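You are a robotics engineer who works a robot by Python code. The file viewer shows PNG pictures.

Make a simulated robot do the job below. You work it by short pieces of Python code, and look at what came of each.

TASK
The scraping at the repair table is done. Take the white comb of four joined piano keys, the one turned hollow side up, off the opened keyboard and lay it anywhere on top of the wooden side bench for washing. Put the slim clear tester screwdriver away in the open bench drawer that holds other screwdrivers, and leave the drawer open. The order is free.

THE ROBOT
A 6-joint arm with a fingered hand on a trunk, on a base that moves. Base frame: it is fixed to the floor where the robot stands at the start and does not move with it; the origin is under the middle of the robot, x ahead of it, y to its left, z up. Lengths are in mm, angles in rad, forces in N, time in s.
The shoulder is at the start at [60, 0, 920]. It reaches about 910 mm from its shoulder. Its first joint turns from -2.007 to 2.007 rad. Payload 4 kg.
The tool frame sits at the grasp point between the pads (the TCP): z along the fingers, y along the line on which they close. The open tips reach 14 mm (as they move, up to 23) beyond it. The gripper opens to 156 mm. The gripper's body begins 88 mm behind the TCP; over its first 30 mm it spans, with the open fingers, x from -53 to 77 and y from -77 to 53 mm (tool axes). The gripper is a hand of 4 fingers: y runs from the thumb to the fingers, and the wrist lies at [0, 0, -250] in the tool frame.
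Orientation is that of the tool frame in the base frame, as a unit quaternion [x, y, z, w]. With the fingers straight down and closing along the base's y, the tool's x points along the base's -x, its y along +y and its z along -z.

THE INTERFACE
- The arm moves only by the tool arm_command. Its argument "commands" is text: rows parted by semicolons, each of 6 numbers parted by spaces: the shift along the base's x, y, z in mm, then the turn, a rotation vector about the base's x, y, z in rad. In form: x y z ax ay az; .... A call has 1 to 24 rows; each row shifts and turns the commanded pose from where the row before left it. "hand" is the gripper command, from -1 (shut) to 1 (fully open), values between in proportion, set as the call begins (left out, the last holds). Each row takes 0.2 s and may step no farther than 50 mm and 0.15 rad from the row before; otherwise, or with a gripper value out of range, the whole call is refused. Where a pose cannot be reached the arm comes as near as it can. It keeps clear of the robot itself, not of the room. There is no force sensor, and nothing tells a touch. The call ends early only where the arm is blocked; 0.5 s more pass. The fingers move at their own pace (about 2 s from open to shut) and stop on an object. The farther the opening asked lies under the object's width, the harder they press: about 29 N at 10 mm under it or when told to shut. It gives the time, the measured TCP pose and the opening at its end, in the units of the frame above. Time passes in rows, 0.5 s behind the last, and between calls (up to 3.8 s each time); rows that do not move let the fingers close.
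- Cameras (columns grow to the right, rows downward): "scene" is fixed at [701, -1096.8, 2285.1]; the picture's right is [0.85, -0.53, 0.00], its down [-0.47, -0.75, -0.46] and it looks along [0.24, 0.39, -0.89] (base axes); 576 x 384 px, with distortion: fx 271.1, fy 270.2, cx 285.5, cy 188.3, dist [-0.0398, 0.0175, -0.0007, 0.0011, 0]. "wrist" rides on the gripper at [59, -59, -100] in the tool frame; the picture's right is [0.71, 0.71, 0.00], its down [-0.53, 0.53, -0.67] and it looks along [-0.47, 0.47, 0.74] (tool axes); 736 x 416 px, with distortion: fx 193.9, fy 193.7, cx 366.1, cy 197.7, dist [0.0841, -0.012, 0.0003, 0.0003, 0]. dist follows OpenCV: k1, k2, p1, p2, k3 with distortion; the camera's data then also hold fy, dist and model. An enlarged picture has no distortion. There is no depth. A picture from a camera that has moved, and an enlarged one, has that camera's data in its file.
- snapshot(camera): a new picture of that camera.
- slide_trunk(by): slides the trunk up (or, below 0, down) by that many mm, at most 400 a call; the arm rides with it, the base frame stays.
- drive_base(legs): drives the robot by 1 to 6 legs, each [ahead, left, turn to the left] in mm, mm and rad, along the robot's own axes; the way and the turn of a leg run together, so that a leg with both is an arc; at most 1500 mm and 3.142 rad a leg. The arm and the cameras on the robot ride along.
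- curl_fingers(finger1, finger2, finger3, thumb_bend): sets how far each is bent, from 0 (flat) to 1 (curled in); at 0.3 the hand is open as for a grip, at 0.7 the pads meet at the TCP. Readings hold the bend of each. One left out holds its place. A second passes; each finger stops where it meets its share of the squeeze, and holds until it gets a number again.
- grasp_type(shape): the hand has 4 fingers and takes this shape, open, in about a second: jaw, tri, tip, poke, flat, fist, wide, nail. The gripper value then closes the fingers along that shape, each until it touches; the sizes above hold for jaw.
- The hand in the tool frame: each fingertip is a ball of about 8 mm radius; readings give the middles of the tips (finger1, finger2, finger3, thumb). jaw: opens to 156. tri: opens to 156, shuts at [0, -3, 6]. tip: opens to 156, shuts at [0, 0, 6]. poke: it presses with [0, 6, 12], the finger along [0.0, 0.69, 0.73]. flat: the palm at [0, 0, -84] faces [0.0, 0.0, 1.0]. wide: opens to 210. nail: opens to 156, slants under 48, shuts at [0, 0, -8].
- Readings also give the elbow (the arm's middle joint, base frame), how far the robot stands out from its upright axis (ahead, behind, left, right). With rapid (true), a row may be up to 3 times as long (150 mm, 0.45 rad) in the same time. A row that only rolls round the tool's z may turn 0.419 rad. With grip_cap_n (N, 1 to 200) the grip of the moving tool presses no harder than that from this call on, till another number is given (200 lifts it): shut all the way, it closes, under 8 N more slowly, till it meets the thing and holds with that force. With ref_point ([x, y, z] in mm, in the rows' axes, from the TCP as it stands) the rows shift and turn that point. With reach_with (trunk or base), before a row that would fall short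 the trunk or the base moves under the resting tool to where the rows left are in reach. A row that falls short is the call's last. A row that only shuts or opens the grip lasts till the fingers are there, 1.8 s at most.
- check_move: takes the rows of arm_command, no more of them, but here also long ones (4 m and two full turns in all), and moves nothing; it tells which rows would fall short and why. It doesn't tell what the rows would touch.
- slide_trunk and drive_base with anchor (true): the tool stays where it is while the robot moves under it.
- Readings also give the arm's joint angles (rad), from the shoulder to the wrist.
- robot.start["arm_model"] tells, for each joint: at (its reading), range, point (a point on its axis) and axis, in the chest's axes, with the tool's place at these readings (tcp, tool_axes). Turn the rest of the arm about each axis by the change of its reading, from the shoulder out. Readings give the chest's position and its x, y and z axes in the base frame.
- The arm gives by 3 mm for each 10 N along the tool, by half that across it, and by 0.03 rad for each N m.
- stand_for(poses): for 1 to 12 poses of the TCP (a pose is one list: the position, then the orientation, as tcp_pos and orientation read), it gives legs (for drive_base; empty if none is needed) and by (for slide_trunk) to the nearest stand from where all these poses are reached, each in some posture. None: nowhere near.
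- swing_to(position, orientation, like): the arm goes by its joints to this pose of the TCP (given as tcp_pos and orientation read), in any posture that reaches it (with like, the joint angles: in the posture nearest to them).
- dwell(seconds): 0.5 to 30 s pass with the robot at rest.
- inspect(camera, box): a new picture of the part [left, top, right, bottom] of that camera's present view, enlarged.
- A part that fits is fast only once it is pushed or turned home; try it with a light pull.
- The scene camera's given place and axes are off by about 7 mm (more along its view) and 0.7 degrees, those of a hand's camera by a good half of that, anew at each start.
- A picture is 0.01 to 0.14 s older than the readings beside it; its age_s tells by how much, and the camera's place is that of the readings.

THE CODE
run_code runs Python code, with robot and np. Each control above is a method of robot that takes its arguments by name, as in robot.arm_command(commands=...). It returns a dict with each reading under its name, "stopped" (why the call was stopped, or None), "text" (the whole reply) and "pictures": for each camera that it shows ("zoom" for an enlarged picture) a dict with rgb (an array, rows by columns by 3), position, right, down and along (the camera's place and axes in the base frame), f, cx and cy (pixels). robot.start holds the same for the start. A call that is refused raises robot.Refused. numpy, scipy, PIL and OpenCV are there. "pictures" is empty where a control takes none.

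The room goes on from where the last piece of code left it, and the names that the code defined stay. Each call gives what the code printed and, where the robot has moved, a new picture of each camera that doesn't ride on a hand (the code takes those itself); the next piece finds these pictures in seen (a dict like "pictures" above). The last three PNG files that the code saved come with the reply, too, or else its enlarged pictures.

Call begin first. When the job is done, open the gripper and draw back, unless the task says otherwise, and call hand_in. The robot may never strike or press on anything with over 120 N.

Request:
begin()

```text
The code runs in /workdir/runs/start0.
t: 0.0
tcp_pos: [406.4, -75.0, 1008.7]
orientation: [0.0, 1.0, 0.0, 0.0]
gripper_width: 155.8
shape: jaw
bend: [0.3, 0.3, 0.3, 0.3]
fingertips: [[86.7, -0.1, 6.0], [0.4, 85.9, 6.3], [-86.1, 0.0, 6.2], [-0.1, -86.6, 6.3]]
joint angles: [0.213, -0.106, 0.0, 1.703, 0.0, 1.545, -1.784]
elbow: [63.6, 0.4, 1233.8]
trunk travel left (down, up): [-475.0, 515.0]
robot x, y, heading: [1.5, -0.8, -0.004]
stands out: [501.0, 321.0, 372.0, 372.0]
chest position: [-0.3, -0.3, 919.8]
chest axes: [[1.0, 0.0, 0.0], [0.0, 1.0, 0.0], [0.0, 0.0, 1.0]]
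at 0 s; pictures: scene
```

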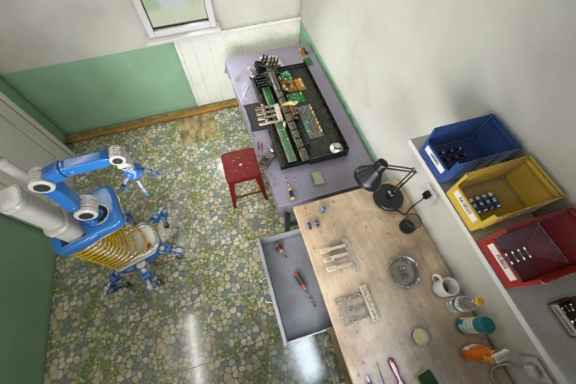

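```python
from PIL import Image
import json
print({k:v for k,v in robot.start.items() if k not in('pictures','text')})
def save(p,name):
    Image.fromarray(p['rgb']).save(name)
for i,b in enumerate([[225,40,375,140],[225,120,375,220],[240,215,450,355]]):
    r=robot.inspect(camera='scene',box=b)
    p=r['pictures']['zoom']; print(p['rgb'].shape,{k:v for k,v in p.items() if k!='rgb'})
    save(p,f'z{i}.png')
```

```text
{'stopped': None, 't': 0.0, 'tcp_pos': [406.4, -75.0, 1008.7], 'orientation': [0.0, 1.0, 0.0, 0.0], 'gripper_width': 155.8, 'shape': 'jaw', 'bend': [0.3, 0.3, 0.3, 0.3], 'fingertips': [[86.7, -0.1, 6.0], [0.4, 85.9, 6.3], [-86.1, 0.0, 6.2], [-0.1, -86.6, 6.3]], 'joint angles': [0.213, -0.106, 0.0, 1.703, 0.0, 1.545, -1.784], 'elbow': [63.6, 0.4, 1233.8], 'trunk travel left (down, up)': [-475.0, 515.0], 'robot x, y, heading': [1.5, -0.8, -0.004], 'stands out': [501.0, 321.0, 372.0, 372.0], 'chest position': [-0.3, -0.3, 919.8], 'chest axes': [[1.0, 0.0, 0.0], [0.0, 1.0, 0.0], [0.0, 0.0, 1.0]], 'arm_model': {'at': [0.21345, -0.10612, 0.0, 1.70362, -0.00017, 1.54409, -1.78425], 'range': [[-1.95477, 1.95477], [-0.31416, 2.70526], [0.0, 0.0], [0.03491, 2.56563], [-2.86234, 2.86234], [-2.00713, 2.00713], [-3.00197, 3.00197]], 'point': [[60.0, 0.0, -100.0], [60.0, 0.0, 0.0], [50.4, 2.1, 92.5], [63.4, -0.7, 312.3], [173.7, -24.7, 345.8], [406.1, -75.1, 339.5], [406.1, -75.1, 269.5]], 'axis': [[0.0, 0.0, -1.0], [0.2119, 0.9773, 0.0], [0.0, 0.0, 0.0], [0.2119, 0.9773, 0.0], [0.9769, -0.2118, -0.0268], [0.2119, 0.9773, -0.0001], [0.0, -0.0001, -1.0]], 'slides': [False, False, False, False, False, False, False], 'tcp': [406.1, -75.1, 89.1], 'tool_axes': [[-1.0, 0.0001, 0.0], [0.0001, 1.0, -0.0001], [0.0, -0.0001, -1.0]]}}
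(384, 576, 3) {'position': array([  701. , -1096.8,  2285.1]), 'right': array([ 0.8507, -0.5256,  0.    ]), 'down': array([-0.4661, -0.7543, -0.4623]), 'along': array([ 0.243 ,  0.3933, -0.8867]), 'f': 1020.1, 'cx': 233.0, 'cy': 566.3, 'age_s': 0.038}
(384, 576, 3) {'position': array([  701. , -1096.8,  2285.1]), 'right': array([ 0.8507, -0.5256,  0.    ]), 'down': array([-0.4661, -0.7543, -0.4623]), 'along': array([ 0.243 ,  0.3933, -0.8867]), 'f': 1032.2, 'cx': 232.5, 'cy': 262.1, 'age_s': 0.038}
(384, 576, 3) {'position': array([  701. , -1096.8,  2285.1]), 'right': array([ 0.8507, -0.5256,  0.    ]), 'down': array([-0.4661, -0.7543, -0.4623]), 'along': array([ 0.243 ,  0.3933, -0.8867]), 'f': 723.0, 'cx': 126.1, 'cy': -71.8, 'age_s': 0.038}
at 0 s; pictures: z0.png, z1.png, z2.png
```

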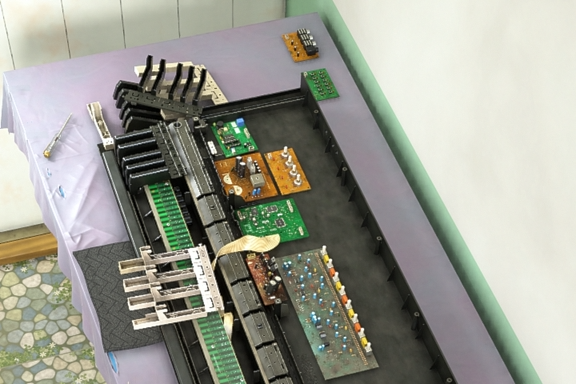

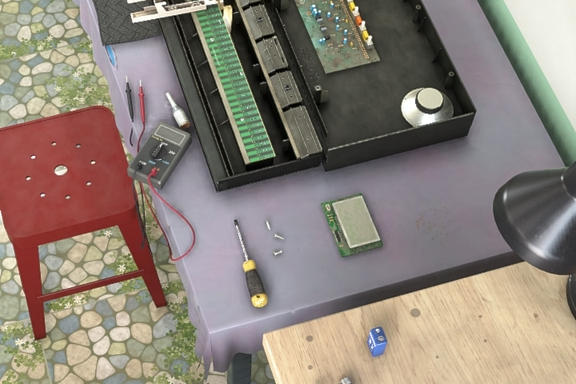

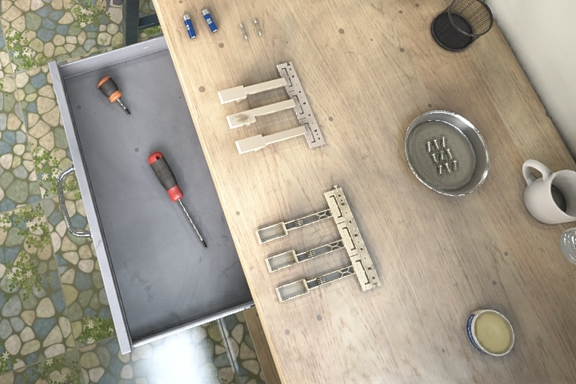

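```python
for i,b in enumerate([[225,60,261,84],[248,95,296,127]]):
    r=robot.inspect(camera='scene',box=b)
    p=r['pictures']['zoom']; print(p['rgb'].shape,{k:v for k,v in p.items() if k!='rgb'})
    save(p,f'z{i}.png')
r=robot.snapshot(camera='wrist'); p=r['pictures']['wrist']; print({k:v for k,v in p.items() if k!='rgb'}); save(p,'w.png')
print(robot.start['pictures']['scene'].keys())
```

```text
(384, 576, 3) {'position': array([  701. , -1096.8,  2285.1]), 'right': array([ 0.8507, -0.5256,  0.    ]), 'down': array([-0.4661, -0.7543, -0.4623]), 'along': array([ 0.243 ,  0.3933, -0.8867]), 'f': 4080.4, 'cx': 933.7, 'cy': 1961.5, 'age_s': 0.038}
(384, 576, 3) {'position': array([  701. , -1096.8,  2285.1]), 'right': array([ 0.8507, -0.5256,  0.    ]), 'down': array([-0.4661, -0.7543, -0.4623]), 'along': array([ 0.243 ,  0.3933, -0.8867]), 'f': 3204.5, 'cx': 448.7, 'cy': 1111.7, 'age_s': 0.038}
{'position': array([ 348. , -133.9, 1109.1]), 'right': array([-0.7067,  0.7075,  0.0016]), 'down': array([0.527 , 0.5249, 0.6684]), 'along': array([ 0.472 ,  0.4732, -0.7438]), 'f': 193.9, 'cx': 366.1, 'cy': 197.7, 'fy': 193.7, 'dist': array([ 0.0841, -0.012 ,  0.0003,  0.0003,  0.    ]), 'model': 'radial', 'age_s': 0.05}
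dict_keys(['position', 'right', 'down', 'along', 'f', 'cx', 'cy', 'fy', 'dist', 'model', 'age_s', 'rgb'])
at 0 s; pictures: z0.png, z1.png, w.png
```

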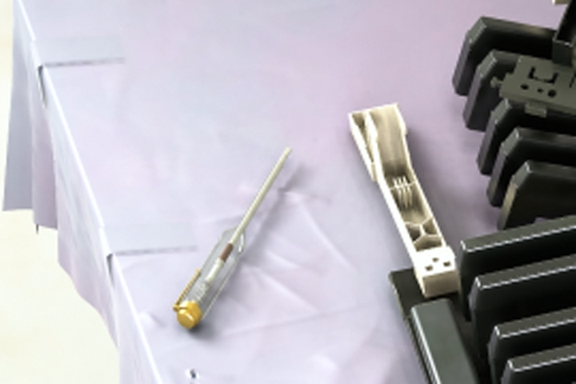

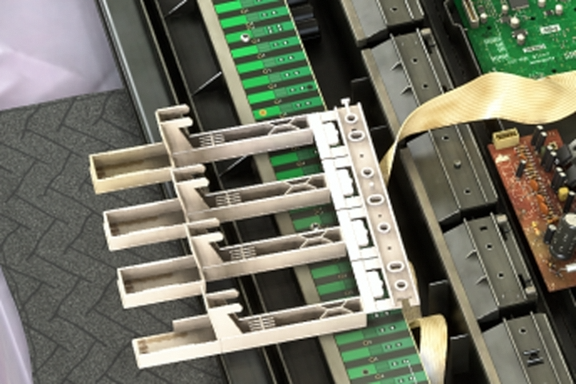

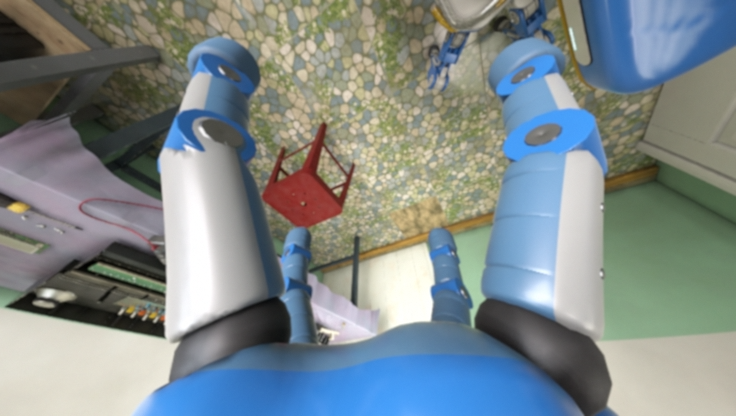

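```python
import cv2
from scipy.spatial.transform import Rotation as Rot
np.set_printoptions(precision=1,suppress=True,linewidth=150)
def ray(p,u,v):
    K=np.array([[p['f'],0,p['cx']],[0,p.get('fy',p['f']),p['cy']],[0,0,1]])
    d=np.array(p['dist'],float) if 'dist' in p else np.zeros(5)
    x=cv2.undistortPointsIter(np.array([[[u,v]]],float),K,d,None,None,(cv2.TERM_CRITERIA_COUNT|cv2.TERM_CRITERIA_EPS,100,1e-9))[0,0]
    r=x[0]*np.array(p['right'])+x[1]*np.array(p['down'])+np.array(p['along'])
    return np.array(p['position'],float),r/np.linalg.norm(r)
def onz(p,u,v,z):
    o,r=ray(p,u,v); return o+r*(z-o[2])/r[2]
def proj(p,X):
    X=np.atleast_2d(np.array(X,float))-np.array(p['position'])
    c=np.stack([X@np.array(p['right']),X@np.array(p['down']),X@np.array(p['along'])],1)
    K=np.array([[p['f'],0,p['cx']],[0,p.get('fy',p['f']),p['cy']],[0,0,1]])
    d=np.array(p['dist'],float) if 'dist' in p else np.zeros(5)
    return cv2.projectPoints(c,np.zeros(3),np.zeros(3),K,d)[0][:,0]
def tri(*obs):
    A=np.zeros((3,3));b=np.zeros(3);rs=[]
    for p,u,v in obs:
        o,r=ray(p,u,v);M=np.eye(3)-np.outer(r,r);A+=M;b+=M@o;rs.append((o,M))
    X=np.linalg.solve(A,b)
    return X,[round(float(np.linalg.norm(M@(X-o))),1) for o,M in rs]
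S0=robot.start['pictures']['scene']; W0=p
print('stool top',tri((S0,242,164),(W0,304,203)))
print('yellow handle',tri((S0,292,197),(W0,15,208)))
for z in (700,750,800):
    print(z)
    for n,(u,v) in dict(tabFL=(226,58),tabNL=(279,206),tabFR=(309,43),tabNR=(374,185),tester=(239,76),comb=(270,114),benchFL=(293,207),benchNL=(351,383),benchFR=(400,172)).items():
        print('  ',n,onz(S0,u,v,z))
for n,(u,v,z) in dict(dr1=(257,238,700),dr2=(285,345,700),dr3=(332,327,700),stool1=(221,154,450),stool2=(254,148,450),stool3=(260,174,450),stool4=(227,183,450),stoolfoot=(235,208,0),stoolfoot2=(268,199,0),wall1=(67,142,0),wall2=(238,105,0),wall3=(40,384,0),wall4=(52,255,0)).items():
    print(n,onz(S0,u,v,z))
```

```text
stool top (array([1030.8,  116.9,  409.6]), [2.3, 2.3])
yellow handle (array([1140.3, -465. ,  744.2]), [24.4, 24.4])
700
   tabFL [1374.4 1004.5  700. ]
   tabNL [1033.  -480.6  700. ]
   tabFR [2122.3  790.   700. ]
   tabNR [1649.5 -682.3  700. ]
   tester [1366.1  732.2  700. ]
   comb [1374.6  221.5  700. ]
   benchFL [1105.2 -533.4  700. ]
   benchNL [  842.6 -1471.1   700. ]
   benchFR [1868.4 -698.4  700. ]
750
   tabFL [1353.1  938.3  750. ]
   tabNL [1022.5 -500.   750. ]
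   tabFR [2077.4  730.4  750. ]
   tabNR [1619.6 -695.4  750. ]
   tester [1345.2  674.5  750. ]
   comb [1353.4  179.9  750. ]
   benchFL [1092.4 -551.2  750. ]
   benchNL [  838.1 -1459.3   750. ]
   benchFR [1831.5 -711.   750. ]
800
   tabFL [1331.9  872.   800. ]
   tabNL [1012.  -519.5  800. ]
   tabFR [2032.6  670.9  800. ]
   tabNR [1589.7 -708.5  800. ]
   tester [1324.2  616.8  800. ]
   comb [1332.1  138.3  800. ]
   benchFL [1079.7 -568.9  800. ]
   benchNL [  833.6 -1447.5   800. ]
   benchFR [1794.7 -723.6  800. ]
dr1 [ 810.9 -591.8  700. ]
dr2 [  656.2 -1163.4   700. ]
dr3 [  909.6 -1222.3   700. ]
stool1 [920.9 266.  450. ]
stool2 [1180.4  176.   450. ]
stool3 [1100.3  -69.4  450. ]
stool4 [843.4  -5.7 450. ]
stoolfoot [825.4 -13.7   0. ]
stoolfoot2 [1129.2  -93.5    0. ]
wall1 [-366.9 1619.4    0. ]
wall2 [1430.8 1114.4    0. ]
wall3 [-960.2 -500.1    0. ]
wall4 [-724.4  419.8    0. ]
at 0 s; pictures: none, as the robot has not moved
```

```python
Z={}
for i,b in enumerate([[0,140,240,300],[190,130,310,210],[130,10,340,150]]):
    r=robot.inspect(camera='scene',box=b)
    Z[i]=r['pictures']['zoom']
    save(Z[i],f'z{i}.png')
```

```text
at 0 s; pictures: z0.png, z1.png, z2.png
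```

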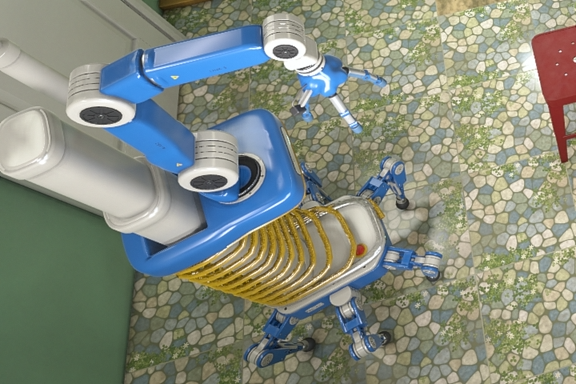

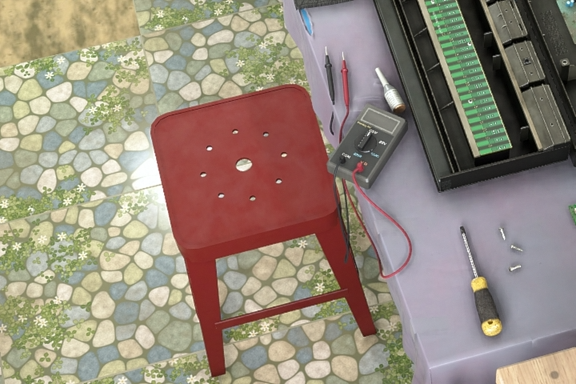

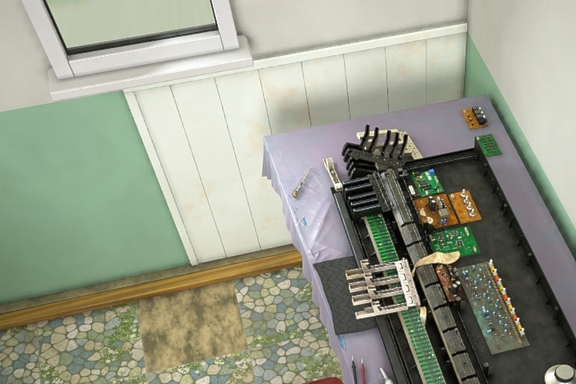

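```python
for uv in [(402,205),(432,275),(385,338),(310,345)]:
    print('foot',onz(Z[0],*uv,30))
for uv in [(385,160),(438,265),(358,352),(252,358)]:
    print('knee',onz(Z[0],*uv,200))
for uv in [(218,374),(368,334)]: print('stool foot',onz(Z[1],*uv,0))
for z in (420,460):
  for uv in [(152,120),(306,85),(338,208),(183,250),(243,164)]: print('stool top',z,onz(Z[1],*uv,z))
for uv in [(0,330),(300,267)]: print('wall',onz(Z[2],*uv,0))
for uv in [(138,292),(235,281),(248,349),(146,372)]: print('patch',onz(Z[2],*uv,0))
print(robot.start['arm_model'])
```

```text
foot [225.5 133.1  30. ]
foot [ 224.5 -174.1   30. ]
foot [   9.2 -292.4   30. ]
foot [-214.7 -180.6   30. ]
knee [269.  235.4 200. ]
knee [ 289.6 -222.8  200. ]
knee [ -24.4 -348.9  200. ]
knee [-310.2 -193.   200. ]
stool foot [825.6 -14.4   0. ]
stool foot [1113.8  -92.5    0. ]
stool top 420 [922.5 278.6 420. ]
stool top 420 [1187.   203.1  420. ]
stool top 420 [1111.4  -47.8  420. ]
stool top 420 [854.2  16.4 420. ]
stool top 420 [1015.8  114.2  420. ]
stool top 460 [917.8 249.1 460. ]
stool top 460 [1176.5  175.2  460. ]
stool top 460 [1102.6  -70.3  460. ]
stool top 460 [850.9  -7.4 460. ]
stool top 460 [1009.1   88.2  460. ]
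wall [ 241.7 1422.1    0. ]
wall [1422.9 1091.3    0. ]
patch [ 787.6 1320.5    0. ]
patch [1155.4 1164.2    0. ]
patch [1049.   810.9    0. ]
patch [663.6 917.4   0. ]
{'at': [0.21345, -0.10612, 0.0, 1.70362, -0.00017, 1.54409, -1.78425], 'range': [[-1.95477, 1.95477], [-0.31416, 2.70526], [0.0, 0.0], [0.03491, 2.56563], [-2.86234, 2.86234], [-2.00713, 2.00713], [-3.00197, 3.00197]], 'point': [[60.0, 0.0, -100.0], [60.0, 0.0, 0.0], [50.4, 2.1, 92.5], [63.4, -0.7, 312.3], [173.7, -24.7, 345.8], [406.1, -75.1, 339.5], [406.1, -75.1, 269.5]], 'axis': [[0.0, 0.0, -1.0], [0.2119, 0.9773, 0.0], [0.0, 0.0, 0.0], [0.2119, 0.9773, 0.0], [0.9769, -0.2118, -0.0268], [0.2119, 0.9773, -0.0001], [0.0, -0.0001, -1.0]], 'slides': [False, False, False, False, False, False, False], 'tcp': [406.1, -75.1, 89.1], 'tool_axes': [[-1.0, 0.0001, 0.0], [0.0001, 1.0, -0.0001], [0.0, -0.0001, -1.0]]}
at 0 s; pictures: none, as the robot has not moved
```

```python
TH=-0.27
U=np.array([np.cos(TH),np.sin(TH),0]);V=np.array([-np.sin(TH),np.cos(TH),0]);EZ=np.array([0,0,1.])
def uv(X): X=np.array(X,float); return np.array([X[:2]@U[:2],X[:2]@V[:2],X[2] if len(X)>2 else 0])
def xy(u,v,z=0): return u*U+v*V+z*EZ
last={}
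def rep(r,keys=('t','stopped','tcp_pos','orientation','gripper_width','robot x, y, heading','joint angles')):
    global last
    last=r
    print({k:r.get(k) for k in keys}, 'uv',uv(r['tcp_pos']))
    return r
rep(robot.slide_trunk(by=150))
r=rep(robot.drive_base(legs=[[0,0,-0.266],[0,950,0],[520,0,0]]))
print(r['text']); print(uv(r['robot x, y, heading']))
```

```text
{'t': 2.4, 'stopped': None, 'tcp_pos': [406.4, -75.3, 1158.6], 'orientation': [0.0, 1.0, 0.0, 0.0], 'gripper_width': 155.8, 'robot x, y, heading': [1.5, -0.8, -0.004], 'joint angles': [0.213, -0.106, 0.0, 1.696, 0.0, 1.552, -1.784]} uv [ 411.8   35.8 1158.6]
{'t': 24.1, 'stopped': None, 'tcp_pos': [1126.7, 625.4, 1160.5], 'orientation': [0.126, 0.992, 0.0, 0.0], 'gripper_width': 155.8, 'robot x, y, heading': [752.1, 795.4, -0.25], 'joint angles': [0.213, -0.106, 0.0, 1.695, 0.0, 1.552, -1.784]} uv [ 919.1  903.3 1160.5]
t: 24.1
tcp_pos: [1126.7, 625.4, 1160.5]
orientation: [0.126, 0.992, 0.0, 0.0]
gripper_width: 155.8
shape: jaw
bend: [0.3, 0.3, 0.3, 0.3]
fingertips: [[86.7, -0.1, 6.0], [0.4, 85.9, 6.3], [-86.1, 0.0, 6.2], [-0.1, -86.6, 6.3]]
joint angles: [0.213, -0.106, 0.0, 1.695, 0.0, 1.552, -1.784]
elbow: [813.9, 780.7, 1380.5]
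trunk travel left (down, up): [-622.0, 368.0]
robot x, y, heading: [752.1, 795.4, -0.25]
stands out: [500.0, 328.0, 372.0, 372.0]
chest position: [751.8, 799.2, 1067.6]
chest axes: [[0.9684, -0.2495, 0.0003], [0.2495, 0.9684, 0.0], [-0.0003, 0.0001, 1.0]]
[512.7 967.2  -0.2]
at 24 s; pictures: scene
```

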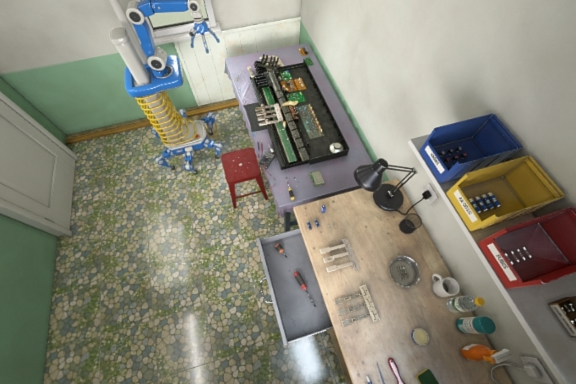

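```python
def snap(name=None,cam='wrist'):
    p=robot.snapshot(camera=cam)['pictures'][cam]
    if name: save(p,name)
    return p
def zoom(box,name=None,cam='wrist'):
    p=robot.inspect(camera=cam,box=[int(round(b)) for b in box])['pictures']['zoom']
    if name: save(p,name)
    return p
W1=snap('w.png')
print(proj(W1,[[1345,674,750],[1353,180,750]]))
Zs=zoom([130,70,280,220],'zs.png','scene')
```

```text
[[343.1 157.7]
 [105.5  40.2]]
at 24 s; pictures: w.png, zs.png
```

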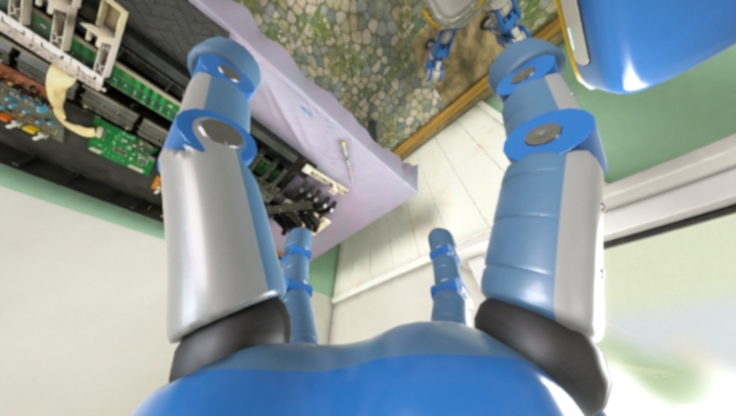

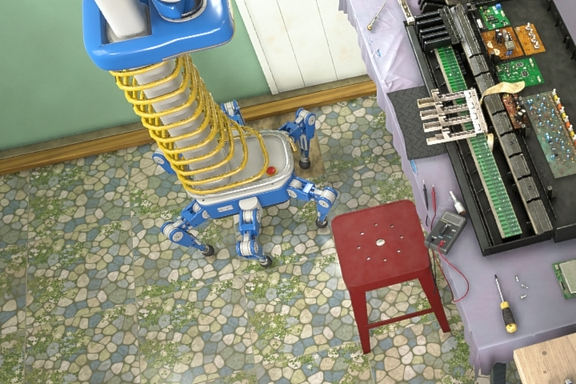

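```python
T1=zoom([300,120,400,200],'a.png')
TS=zoom([225,60,261,84],'b.png','scene')
C1=zoom([0,0,150,110],'c.png')
print(T1['rgb'].shape,T1['f'])
```

```text
(416, 736, 3) 1020.1
at 24 s; pictures: a.png, b.png, c.png
```

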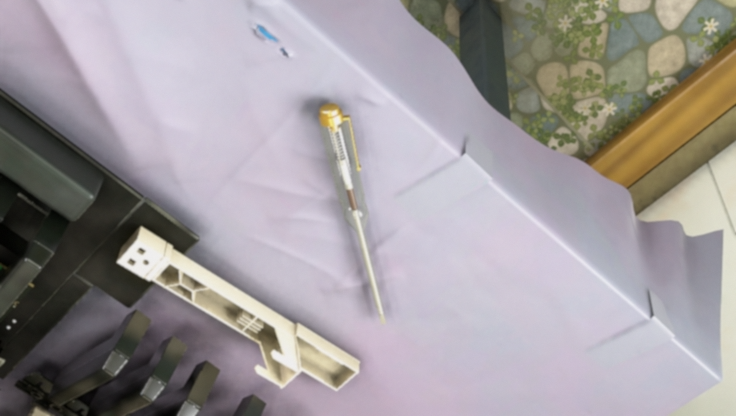

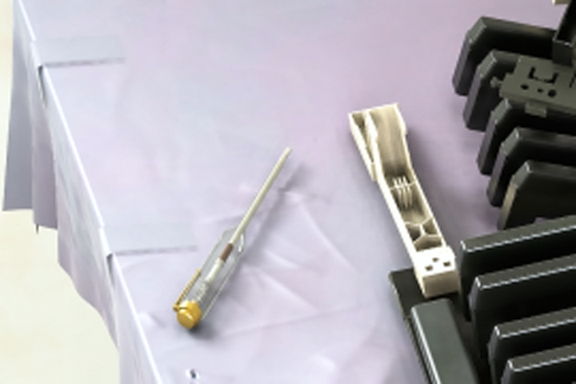

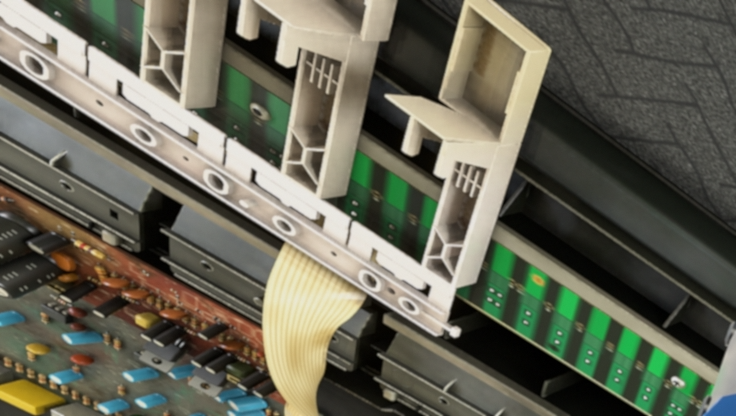

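```python
for n,a,b in [('cap',(331,114),(188,315)),('tip',(384,324),(290,149)),('speck',(284,52),(193,374)),('fold',(463,152),(110,254)),('fold2',(651,317),(41,67))]:
    X,e=tri((T1,*a),(TS,*b)); print(n,X,uv(X),e)
for n,a in [('fr foot',(322,224)),('mid foot',(266,262)),('fl foot',(305,165))]: print(n,uv(onz(Zs,*a,30)))
print(uv(onz(Zs,330,196,200)))
```

```text
cap [1307.9  654.2  739.8] [1086.   979.4  739.8] [1.4, 1.4]
tip [1419.3  747.   737.1] [1168.6 1098.5  737.1] [0.7, 0.7]
speck [1291.5  618.1  734.7] [1079.9  940.2  734.7] [1.4, 1.4]
fold [1296.3  730.9  729.5] [1054.4 1050.2  729.5] [2.2, 2.2]
fold2 [1336.7  900.4  721.6] [1048.1 1224.4  721.6] [0.1, 0.1]
fr foot [740.6 789.   30. ]
mid foot [503.6 674.8  30. ]
fl foot [ 722.  1102.6   30. ]
[807.8 781.1 200. ]
at 24 s; pictures: none, as the robot has not moved
```

```python
def Rdown(ang):
    # fingers down, tool x along angle ang (base frame)
    x=np.array([np.cos(ang),np.sin(ang),0]);z=-EZ;y=np.cross(z,x)
    return Rot.from_matrix(np.stack([x,y,z],1))
def cur():
    return np.array(last['tcp_pos'],float),Rot.from_quat(last['orientation'])
def rows_to(P=None,R=None,step=35,astep=0.12,frm=None):
    p0,R0=frm or cur()
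    d=np.zeros(3) if P is None else np.array(P,float)-p0
    w=np.zeros(3) if R is None else (R*R0.inv()).as_rotvec()
    n=int(max(1,np.ceil(np.linalg.norm(d)/step),np.ceil(np.linalg.norm(w)/astep)))
    return [np.r_[d/n,w/n]]*n
def fmt(rows): return '; '.join(' '.join(f'{v:.4f}' for v in r) for r in rows)
def run(rows,**kw):
    for i in range(0,len(rows),24):
        r=robot.arm_command(commands=fmt(rows[i:i+24]),**kw)
        if r['stopped']: print(r['text']); break
    return rep(r)
def move(P=None,R=None,step=35,astep=0.12,**kw):
    return run(rows_to(P,R,step,astep),**kw)
def check(P=None,R=None):
    r=robot.check_move(commands=fmt(rows_to(P,R,150,0.4))); print(r['text']); return r
rep(robot.drive_base(legs=[[140,-10,-0.02]]))
print(uv(last['robot x, y, heading']))
check([1335,677,930],Rdown(0.694))
```

```text
{'t': 27.2, 'stopped': None, 'tcp_pos': [1256.6, 571.0, 1158.9], 'orientation': [0.136, 0.991, 0.0, -0.001], 'gripper_width': 155.8, 'robot x, y, heading': [883.4, 751.1, -0.275], 'joint angles': [0.215, -0.106, 0.0, 1.696, 0.0, 1.552, -1.784]} uv [1058.8  885.5 1158.9]
[651.1 959.5  -0.3]
every row is in reach
fingertips at the last pose, as now bent (base frame): [[1400.0, 733.0, 924.0], [1389.0, 611.0, 925.0], [1268.0, 623.0, 925.0], [1279.0, 744.0, 925.0]]
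at 27 s; pictures: scene
```

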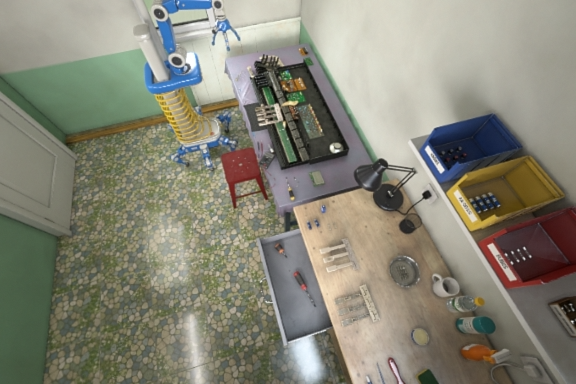

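```python
move([1335,677,1100],Rdown(0.694))
r=rep(robot.grasp_type(shape='nail'));print(r['fingertips'],r['bend'])
move([1335,677,930],Rdown(0.694))
W2=snap('w.png')
c=proj(W2,[[1360,700,735]])[0];print(c)
T2=zoom([c[0]-80,c[1]-60,c[0]+80,c[1]+60],'a.png')
```

```text
{'t': 31.4, 'stopped': None, 'tcp_pos': [1333.7, 678.6, 1099.7], 'orientation': [0.941, 0.338, 0.0, -0.001], 'gripper_width': 155.8, 'robot x, y, heading': [883.6, 751.0, -0.275], 'joint angles': [-0.124, 0.026, 0.0, 1.724, 0.002, 1.393, 0.731]} uv [1104.4 1009.8 1099.7]
{'t': 32.3, 'stopped': None, 'tcp_pos': [1333.5, 679.0, 1099.9], 'orientation': [0.941, 0.34, 0.0, -0.002], 'gripper_width': 155.9, 'robot x, y, heading': [883.6, 751.0, -0.275], 'joint angles': [-0.124, 0.024, 0.0, 1.726, 0.002, 1.393, 0.728]} uv [1104.1 1010.1 1099.9]
[[113.4, -0.5, -9.7], [0.4, 85.9, 6.3], [-112.6, 0.3, -9.8], [-0.1, -86.6, 6.3]] [0.06, 0.3, 0.06, 0.24]
{'t': 33.9, 'stopped': None, 'tcp_pos': [1333.3, 675.4, 929.8], 'orientation': [0.94, 0.34, -0.003, 0.006], 'gripper_width': 155.9, 'robot x, y, heading': [883.6, 751.0, -0.275], 'joint angles': [-0.124, 0.194, 0.0, 2.035, -0.012, 0.913, 0.737]} uv [1104.8 1006.6  929.8]
[386.3  75.5]
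at 34 s; pictures: scene, w.png, a.png
```

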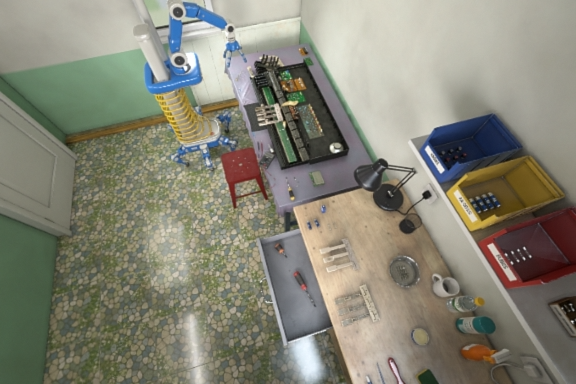

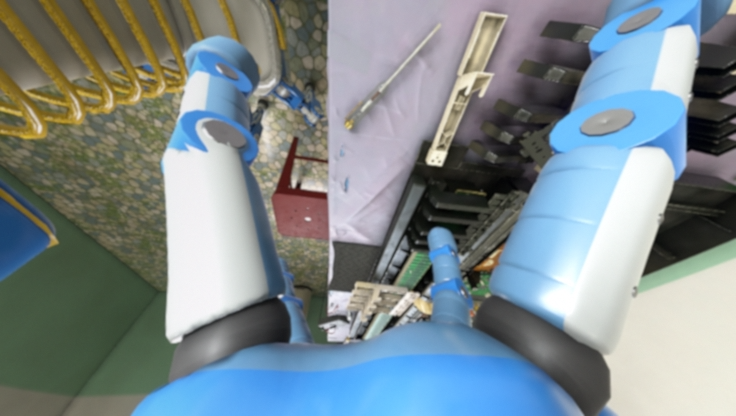

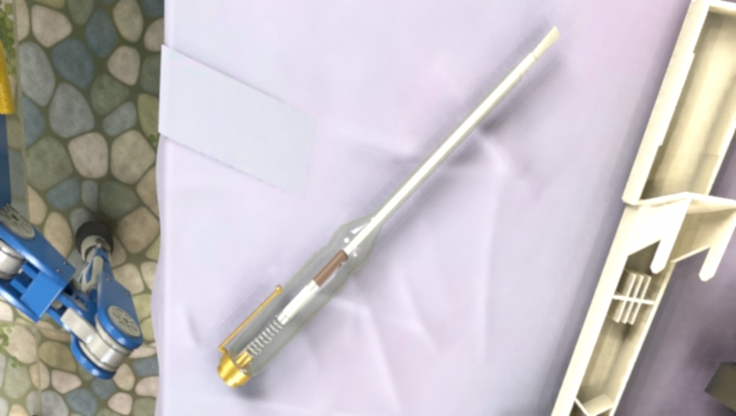

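```python
for n,a,b,c in [('cap',(331,114),(233,372),(188,315)),('tip',(384,324),(556,30),(290,149)),('res',(351,198),(331,267),(227,252))]:
    X,e=tri((T1,*a),(T2,*b)); print(n,X,uv(X),e)
    X,e=tri((TS,*c),(T2,*b)); print('   s',X,uv(X),e)
r=move([1335,677,830],Rdown(0.694),hand=-1+2*26/156);print(r['fingertips'],r['bend'])
r=rep(robot.dwell(seconds=0.5));print(r['fingertips'],r['bend'])
W3=snap('w.png')
c=proj(W3,[[1360,700,735]])[0];print(c)
T3=zoom([c[0]-120,c[1]-85,c[0]+120,c[1]+85],'a.png')
```

```text
cap [1302.7  650.9  750.9] [1081.9  974.8  750.9] [2.3, 2.3]
   s [1305.   647.1  747.2] [1085.1  971.7  747.2] [1.5, 1.5]
tip [1413.7  742.3  748.6] [1164.5 1092.5  748.6] [2.0, 2.0]
   s [1416.6  740.5  742.1] [1167.7 1091.5  742.1] [0.3, 0.3]
res [1343.4  683.9  748.9] [1112.4 1017.5  748.9] [1.7, 1.7]
   s [1345.9  681.3  745.7] [1115.4 1015.6  745.7] [1.4, 1.4]
{'t': 35.0, 'stopped': None, 'tcp_pos': [1336.4, 674.8, 828.5], 'orientation': [0.941, 0.338, 0.001, -0.005], 'gripper_width': 103.2, 'robot x, y, heading': [883.5, 751.0, -0.275], 'joint angles': [-0.113, 0.417, 0.0, 2.079, 0.016, 0.648, 0.705]} uv [1108.  1006.8  828.5]
[[114.6, 0.7, -11.3], [-0.2, 54.3, 7.4], [-114.8, 0.8, -10.9], [-0.5, -61.9, 6.3]] [0.04, 0.47, 0.03, 0.41]
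{'t': 35.8, 'stopped': None, 'tcp_pos': [1336.1, 675.7, 828.1], 'orientation': [0.941, 0.339, 0.001, -0.005], 'gripper_width': 48.0, 'robot x, y, heading': [883.6, 751.0, -0.275], 'joint angles': [-0.112, 0.415, 0.0, 2.08, 0.016, 0.649, 0.703]} uv [1107.5 1007.6  828.1]
[[114.6, 0.7, -11.3], [0.3, 26.4, -7.6], [-114.8, 0.8, -10.9], [1.1, -36.5, -1.3]] [0.04, 0.65, 0.03, 0.48]
[389.6 103.4]
at 36 s; pictures: scene, w.png, a.png
```

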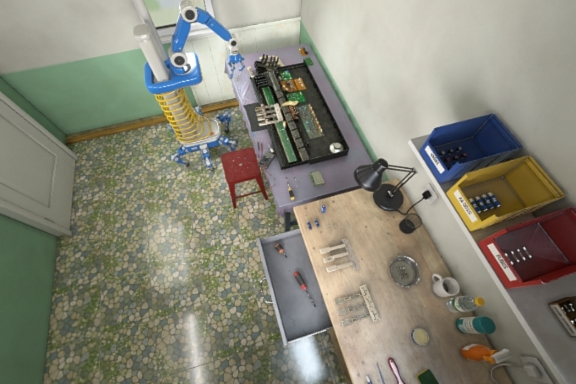

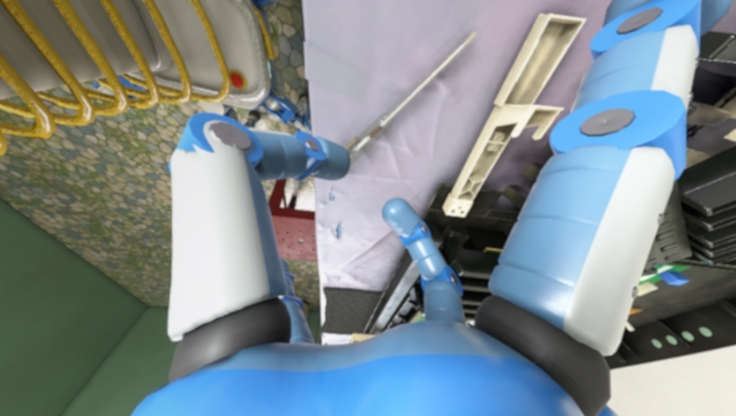

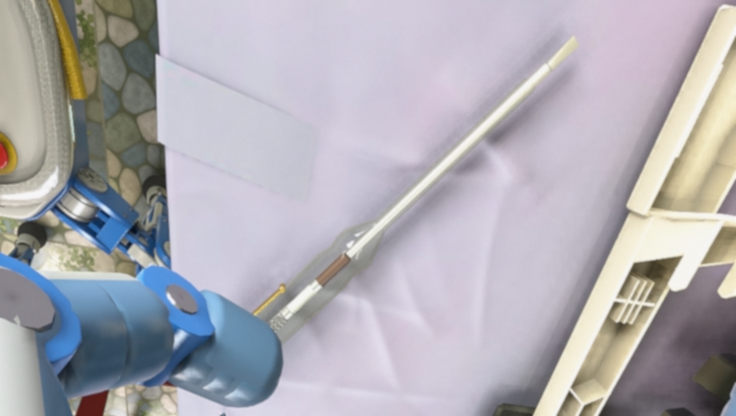

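```python
views=[]
def look(X,half=(100,70),name=None):
    r=robot.snapshot(camera='wrist');W=r['pictures']['wrist']
    c=proj(W,[X])[0]
    b=[max(0,c[0]-half[0]),max(0,c[1]-half[1]),min(736,c[0]+half[0]),min(416,c[1]+half[1])]
    z=zoom(b,name)
    z['tcp']=np.array(last['tcp_pos']);z['q']=np.array(last['orientation']);z['W']=W
    return z
TC=[1355,692,745]
move([1300,610,880],Rdown(0.694),hand=1);rep(robot.dwell(seconds=1.5))
T4=look(TC,name='a.png')
move([1340,700,900],Rdown(0.694+1.5));rep(robot.dwell(seconds=0.5))
T5=look(TC,name='b.png')
move([1340,700,900],Rdown(0.694+2.9));rep(robot.dwell(seconds=0.5))
T6=look(TC,name='c.png')
```

```text
{'t': 37.4, 'stopped': None, 'tcp_pos': [1300.7, 609.6, 880.5], 'orientation': [0.941, 0.34, 0.002, 0.001], 'gripper_width': 118.3, 'robot x, y, heading': [883.6, 751.1, -0.275], 'joint angles': [0.07, 0.246, 0.0, 2.135, 0.0, 0.759, 0.534]} uv [1091.   934.5  880.5]
{'t': 39.1, 'stopped': None, 'tcp_pos': [1300.3, 609.4, 880.6], 'orientation': [0.941, 0.34, 0.001, 0.001], 'gripper_width': 156.3, 'robot x, y, heading': [883.6, 751.0, -0.275], 'joint angles': [0.066, 0.246, 0.0, 2.133, -0.002, 0.759, 0.539]} uv [1090.6  934.2  880.6]
{'t': 42.0, 'stopped': None, 'tcp_pos': [1342.5, 701.9, 902.0], 'orientation': [0.453, 0.892, 0.0, 0.001], 'gripper_width': 156.3, 'robot x, y, heading': [883.6, 751.0, -0.275], 'joint angles': [-0.188, 0.258, 0.0, 2.04, 0.0, 0.841, -0.716]} uv [1106.6 1034.6  902. ]
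{'t': 42.5, 'stopped': None, 'tcp_pos': [1342.4, 701.8, 902.1], 'orientation': [0.454, 0.891, 0.001, 0.001], 'gripper_width': 156.3, 'robot x, y, heading': [883.6, 751.0, -0.275], 'joint angles': [-0.187, 0.257, 0.0, 2.04, 0.0, 0.841, -0.714]} uv [1106.6 1034.4  902.1]
{'t': 45.4, 'stopped': None, 'tcp_pos': [1338.6, 701.1, 898.6], 'orientation': [-0.223, 0.975, 0.001, -0.001], 'gripper_width': 156.3, 'robot x, y, heading': [883.6, 751.0, -0.275], 'joint angles': [-0.182, 0.258, 0.0, 2.051, 0.005, 0.834, -2.115]} uv [1103.1 1032.7  898.6]
{'t': 45.9, 'stopped': None, 'tcp_pos': [1338.6, 700.9, 898.6], 'orientation': [-0.221, 0.975, 0.001, 0.0], 'gripper_width': 156.3, 'robot x, y, heading': [883.6, 751.0, -0.275], 'joint angles': [-0.182, 0.258, 0.0, 2.051, 0.005, 0.834, -2.112]} uv [1103.2 1032.6  898.6]
at 46 s; pictures: scene, a.png, b.png, c.png
```

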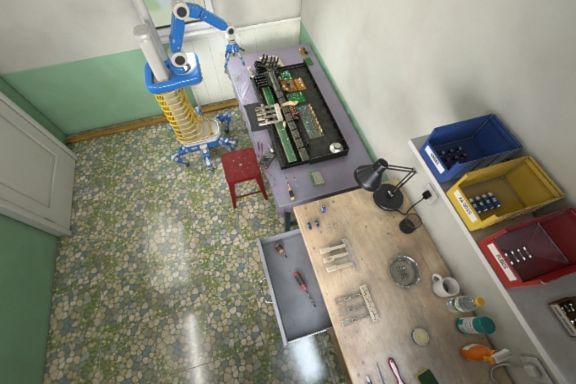

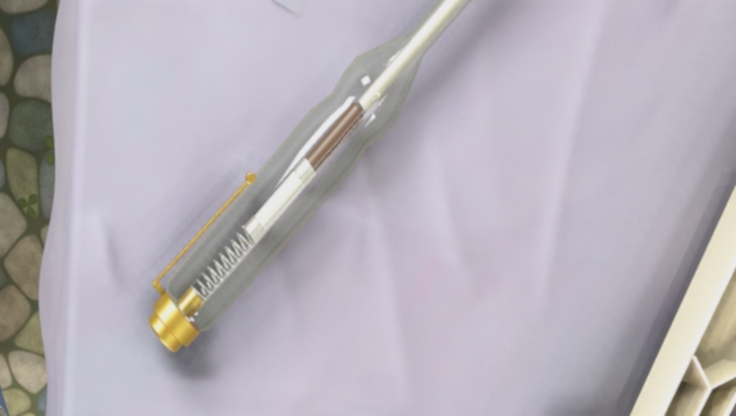

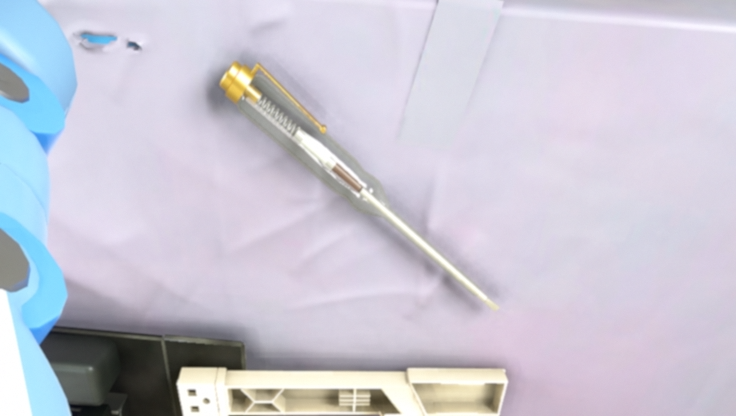

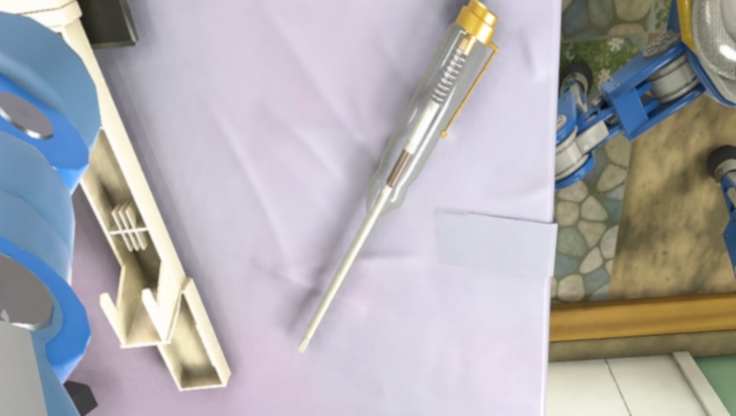

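```python
from scipy.optimize import least_squares
def fix(p,m):
    q=dict(p);Rm=np.stack([p['right'],p['down'],p['along']],1)
    q['position']=np.array(p['position'])+Rm@m[:3]
    R2=Rm@Rot.from_rotvec(m[3:6]).as_matrix()
    q['right'],q['down'],q['along']=R2[:,0],R2[:,1],R2[:,2]
    return q
OBS={'res':[(T1,351,198),(T2,331,267),(T3,333,269),(T4,334,136),(T5,347,178),(T6,399,168)],
'ball':[(T1,359,168),(T2,279,288),(T3,282,289),(T4,250,177),(T5,324,129),(T6,443,135)],
'tip':[(T1,384,324),(T2,556,29),(T3,575,40),(T5,497,308),(T6,300,350)],
'cap':[(T1,331,116),(T2,234,371),(T4,176,322),(T5,238,83),(T6,476,22)],
'bend':[(T2,221,349),(T4,157,286),(T5,257,66),(T6,496,48),(T1,348,118)],
'cross':[(T2,632,298),(T3,634,303),(T6,127,229)],
'speck':[(T1,284,52),(T5,133,45)]}
def bundle(OBS):
    names=list(OBS);X0=np.concatenate([tri(*OBS[n])[0] for n in names])
    def res(x):
        m=x[:6]*np.r_[1,1,1,.001,.001,.001];out=[x[:3]/3,x[3:6]/5]
        for i,n in enumerate(names):
            X=x[6+3*i:9+3*i]
            for p,a,b in OBS[n]:
                o,r=ray(fix(p,m),a,b);d=X-o;L=np.linalg.norm(d);out.append((d-r*(d@r))/(0.3+0.002*L))
        return np.concatenate(out)
    s=least_squares(res,np.r_[np.zeros(6),X0]);m=s.x[:6]*np.r_[1,1,1,.001,.001,.001]
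    cov=np.linalg.inv(s.jac.T@s.jac);sd=np.sqrt(np.diag(cov))
    print('mount',s.x[:6],sd[:6],'rms',np.sqrt(np.mean(s.fun**2)))
    P={}
    for i,n in enumerate(names):
        P[n]=s.x[6+3*i:9+3*i];print(n,P[n],uv(P[n]),sd[6+3*i:9+3*i],tri(*[(fix(p,m),a,b) for p,a,b in OBS[n]])[1])
    return m,P
M,PT=bundle(OBS)
```

```text
mount [-4.2  1.4  0.9 -1.5  3.7 -1.9] [0.6 2.  2.2 2.  1.7 3.8] rms 0.3092969417011067
res [1341.   683.4  757.7] [1110.1 1016.4  757.7] [0.4 0.4 3.4] [0.5, 0.3, 0.3, 0.2, 0.5, 0.1]
ball [1322.2  678.3  758.3] [1093.4 1006.4  758.3] [0.4 0.4 3.4] [0.3, 0.2, 0.3, 0.1, 0.4, 0.3]
tip [1409.5  740.5  757.1] [1161.  1089.7  757.1] [0.9 0.5 3.7] [0.2, 0.6, 0.3, 0.3, 0.4]
cap [1302.7  651.1  758.5] [1081.8  975.   758.5] [0.4 0.5 3.7] [0.4, 0.9, 0.6, 0.5, 0.4]
bend [1298.7  659.5  758.8] [1075.7  982.   758.8] [0.4 0.4 3.7] [0.4, 0.5, 0.4, 0.1, 0.2]
cross [1443.   666.9  768.8] [1212.9 1027.7  768.8] [1.  0.7 3.5] [0.6, 0.6, 0.2]
speck [1286.8  616.2  749.9] [1075.8  937.1  749.9] [1.  1.2 4.5] [0.1, 0.1]
at 46 s; pictures: none, as the robot has not moved
```

```python
ax=PT['tip']-PT['cap'];print(np.linalg.norm(ax));ax[2]=0;ax/=np.linalg.norm(ax);ang=np.arctan2(ax[1],ax[0]);print(ang)
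G=PT['cap']+44*ax;print(G)
a=onz(fix(T4,M),228,207,758);b=onz(fix(T4,M),274,250,758);print('dia',np.linalg.norm(a-b))
RG=Rdown(ang+np.pi)
move([G[0],G[1],860],RG,hand=-1+2*28/156);r=rep(robot.dwell(seconds=2));print(r['fingertips'])
move([G[0],G[1],800],RG,step=20);r=rep(robot.dwell(seconds=.5));print(r['fingertips'])
def tips(r=None):
    r=r or last
    return np.array(r['tcp_pos'])+Rot.from_quat(r['orientation']).apply(np.array(r['fingertips']))
print(tips())
T7=look([G[0],G[1],785],(110,80),'a.png');save(T7['W'],'w.png')
from PIL import ImageDraw
def overlay(p,pts,name,m=None,rad=None):
    q=fix(p,M if m is None else m) if m is not False else p
    im=Image.fromarray(p['rgb']).copy();d=ImageDraw.Draw(im)
    for i,X in enumerate(pts):
        c=proj(q,[X])[0];dep=(np.array(X)-q['position'])@q['along']
        if dep<10: continue
        rr=3 if rad is None or rad[i]==0 else q['f']*rad[i]/dep
        d.ellipse([c[0]-rr,c[1]-rr,c[0]+rr,c[1]+rr],outline=(255,0,0))
    im.save(name)
overlay(T7,list(tips())+[PT['res'],PT['tip'],PT['cap'],G],'a.png',rad=[8]*4+[0]*4)
```

```text
139.3616383393615
0.6966961355987392
[1336.4  679.4  758.5]
dia 14.13021783308494
{'t': 47.0, 'stopped': None, 'tcp_pos': [1336.2, 679.5, 861.5], 'orientation': [-0.342, 0.94, 0.001, 0.002], 'gripper_width': 105.9, 'robot x, y, heading': [883.6, 751.0, -0.275], 'joint angles': [-0.126, 0.337, 0.0, 2.077, 0.005, 0.726, -2.419]} uv [1106.5 1011.3  861.5]
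{'t': 49.2, 'stopped': None, 'tcp_pos': [1336.2, 679.8, 861.8], 'orientation': [-0.341, 0.94, 0.0, 0.002], 'gripper_width': 27.6, 'robot x, y, heading': [883.6, 751.0, -0.275], 'joint angles': [-0.127, 0.337, 0.0, 2.077, 0.003, 0.726, -2.416]} uv [1106.5 1011.6  861.8]
[[114.6, 0.7, -11.3], [-0.3, 21.7, -6.4], [-114.8, 0.8, -10.9], [-0.7, -21.7, -7.2]]
{'t': 50.4, 'stopped': None, 'tcp_pos': [1338.5, 679.6, 799.1], 'orientation': [-0.341, 0.94, -0.001, -0.003], 'gripper_width': 27.6, 'robot x, y, heading': [883.6, 751.0, -0.275], 'joint angles': [-0.134, 0.492, 0.0, 2.075, -0.009, 0.578, -2.4]} uv [1108.7 1012.   799.1]
{'t': 50.9, 'stopped': None, 'tcp_pos': [1338.4, 679.3, 799.5], 'orientation': [-0.342, 0.94, -0.002, -0.002], 'gripper_width': 27.6, 'robot x, y, heading': [883.6, 751.0, -0.275], 'joint angles': [-0.134, 0.49, 0.0, 2.077, -0.01, 0.576, -2.398]} uv [1108.7 1011.7  799.5]
[[114.6, 0.7, -11.3], [-0.3, 21.7, -6.4], [-114.8, 0.8, -10.9], [-0.7, -21.7, -7.2]]
[[1250.2  606.3  811.4]
 [1324.7  696.2  805.8]
 [1425.9  753.7  809.8]
 [1352.9  663.2  806.7]]
at 51 s; pictures: scene, w.png, a.png
```

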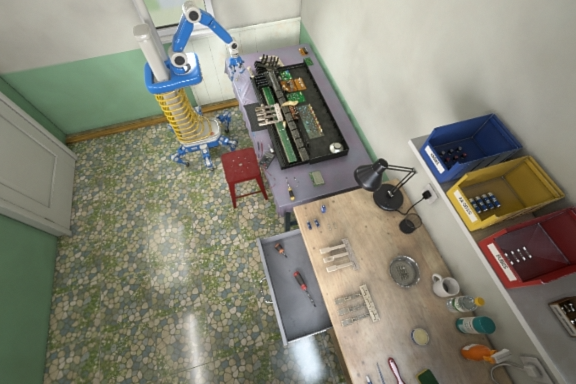

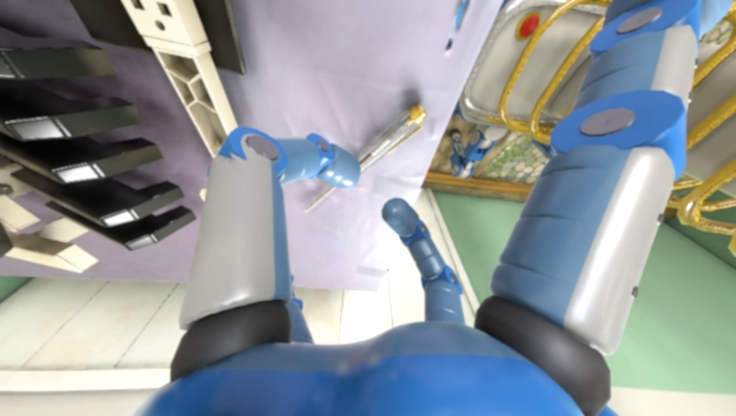

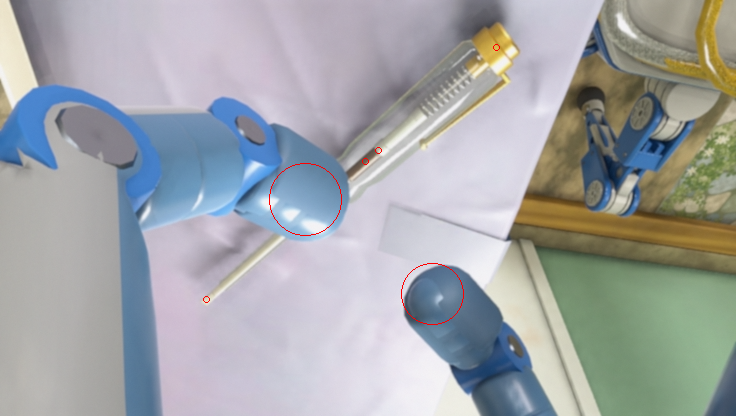

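```python
move([G[0],G[1],770],RG,step=12);r=rep(robot.dwell(seconds=.5));print(tips())
move([G[0],G[1],755],RG,step=6);r=rep(robot.dwell(seconds=.5));print(tips(),r['fingertips'])
T8=look([G[0],G[1],760],(110,80));save(T8['W'],'w.png')
overlay(T8,list(tips())+[PT['res'],PT['tip'],PT['cap'],G],'a.png',rad=[8]*4+[0]*4)
_=zoom([221,58,263,86],'b.png','scene')
```

```text
{'t': 51.9, 'stopped': None, 'tcp_pos': [1334.3, 678.1, 767.8], 'orientation': [-0.34, 0.94, 0.001, 0.0], 'gripper_width': 27.6, 'robot x, y, heading': [883.6, 751.0, -0.275], 'joint angles': [-0.124, 0.565, 0.0, 2.079, 0.005, 0.496, -2.421]} uv [1105.1 1009.4  767.8]
{'t': 52.4, 'stopped': None, 'tcp_pos': [1334.2, 678.3, 768.2], 'orientation': [-0.34, 0.94, 0.001, 0.0], 'gripper_width': 27.6, 'robot x, y, heading': [883.6, 751.0, -0.275], 'joint angles': [-0.126, 0.565, 0.0, 2.079, 0.005, 0.496, -2.421]} uv [1104.9 1009.6  768.2]
[[1245.7  605.5  779.4]
 [1320.6  695.2  774.6]
 [1421.9  752.3  779.2]
 [1348.6  662.1  775.4]]
{'t': 53.5, 'stopped': None, 'tcp_pos': [1336.7, 680.3, 755.3], 'orientation': [-0.345, 0.938, 0.001, 0.001], 'gripper_width': 27.6, 'robot x, y, heading': [883.6, 751.0, -0.275], 'joint angles': [-0.129, 0.606, 0.0, 2.065, 0.005, 0.471, -2.424]} uv [1106.8 1012.2  755.3]
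{'t': 54.0, 'stopped': None, 'tcp_pos': [1336.6, 680.2, 755.5], 'orientation': [-0.345, 0.938, 0.001, 0.001], 'gripper_width': 27.6, 'robot x, y, heading': [883.6, 751.0, -0.275], 'joint angles': [-0.129, 0.606, 0.0, 2.065, 0.005, 0.471, -2.426]} uv [1106.7 1012.1  755.5]
[[1248.8  606.4  766.5]
 [1322.8  696.9  761.9]
 [1423.5  755.2  766.7]
 [1351.2  664.1  762.7]] [[114.6, 0.7, -11.3], [-0.3, 21.7, -6.4], [-114.8, 0.8, -10.9], [-0.7, -21.7, -7.2]]
at 54 s; pictures: scene, w.png, a.png, b.png
```

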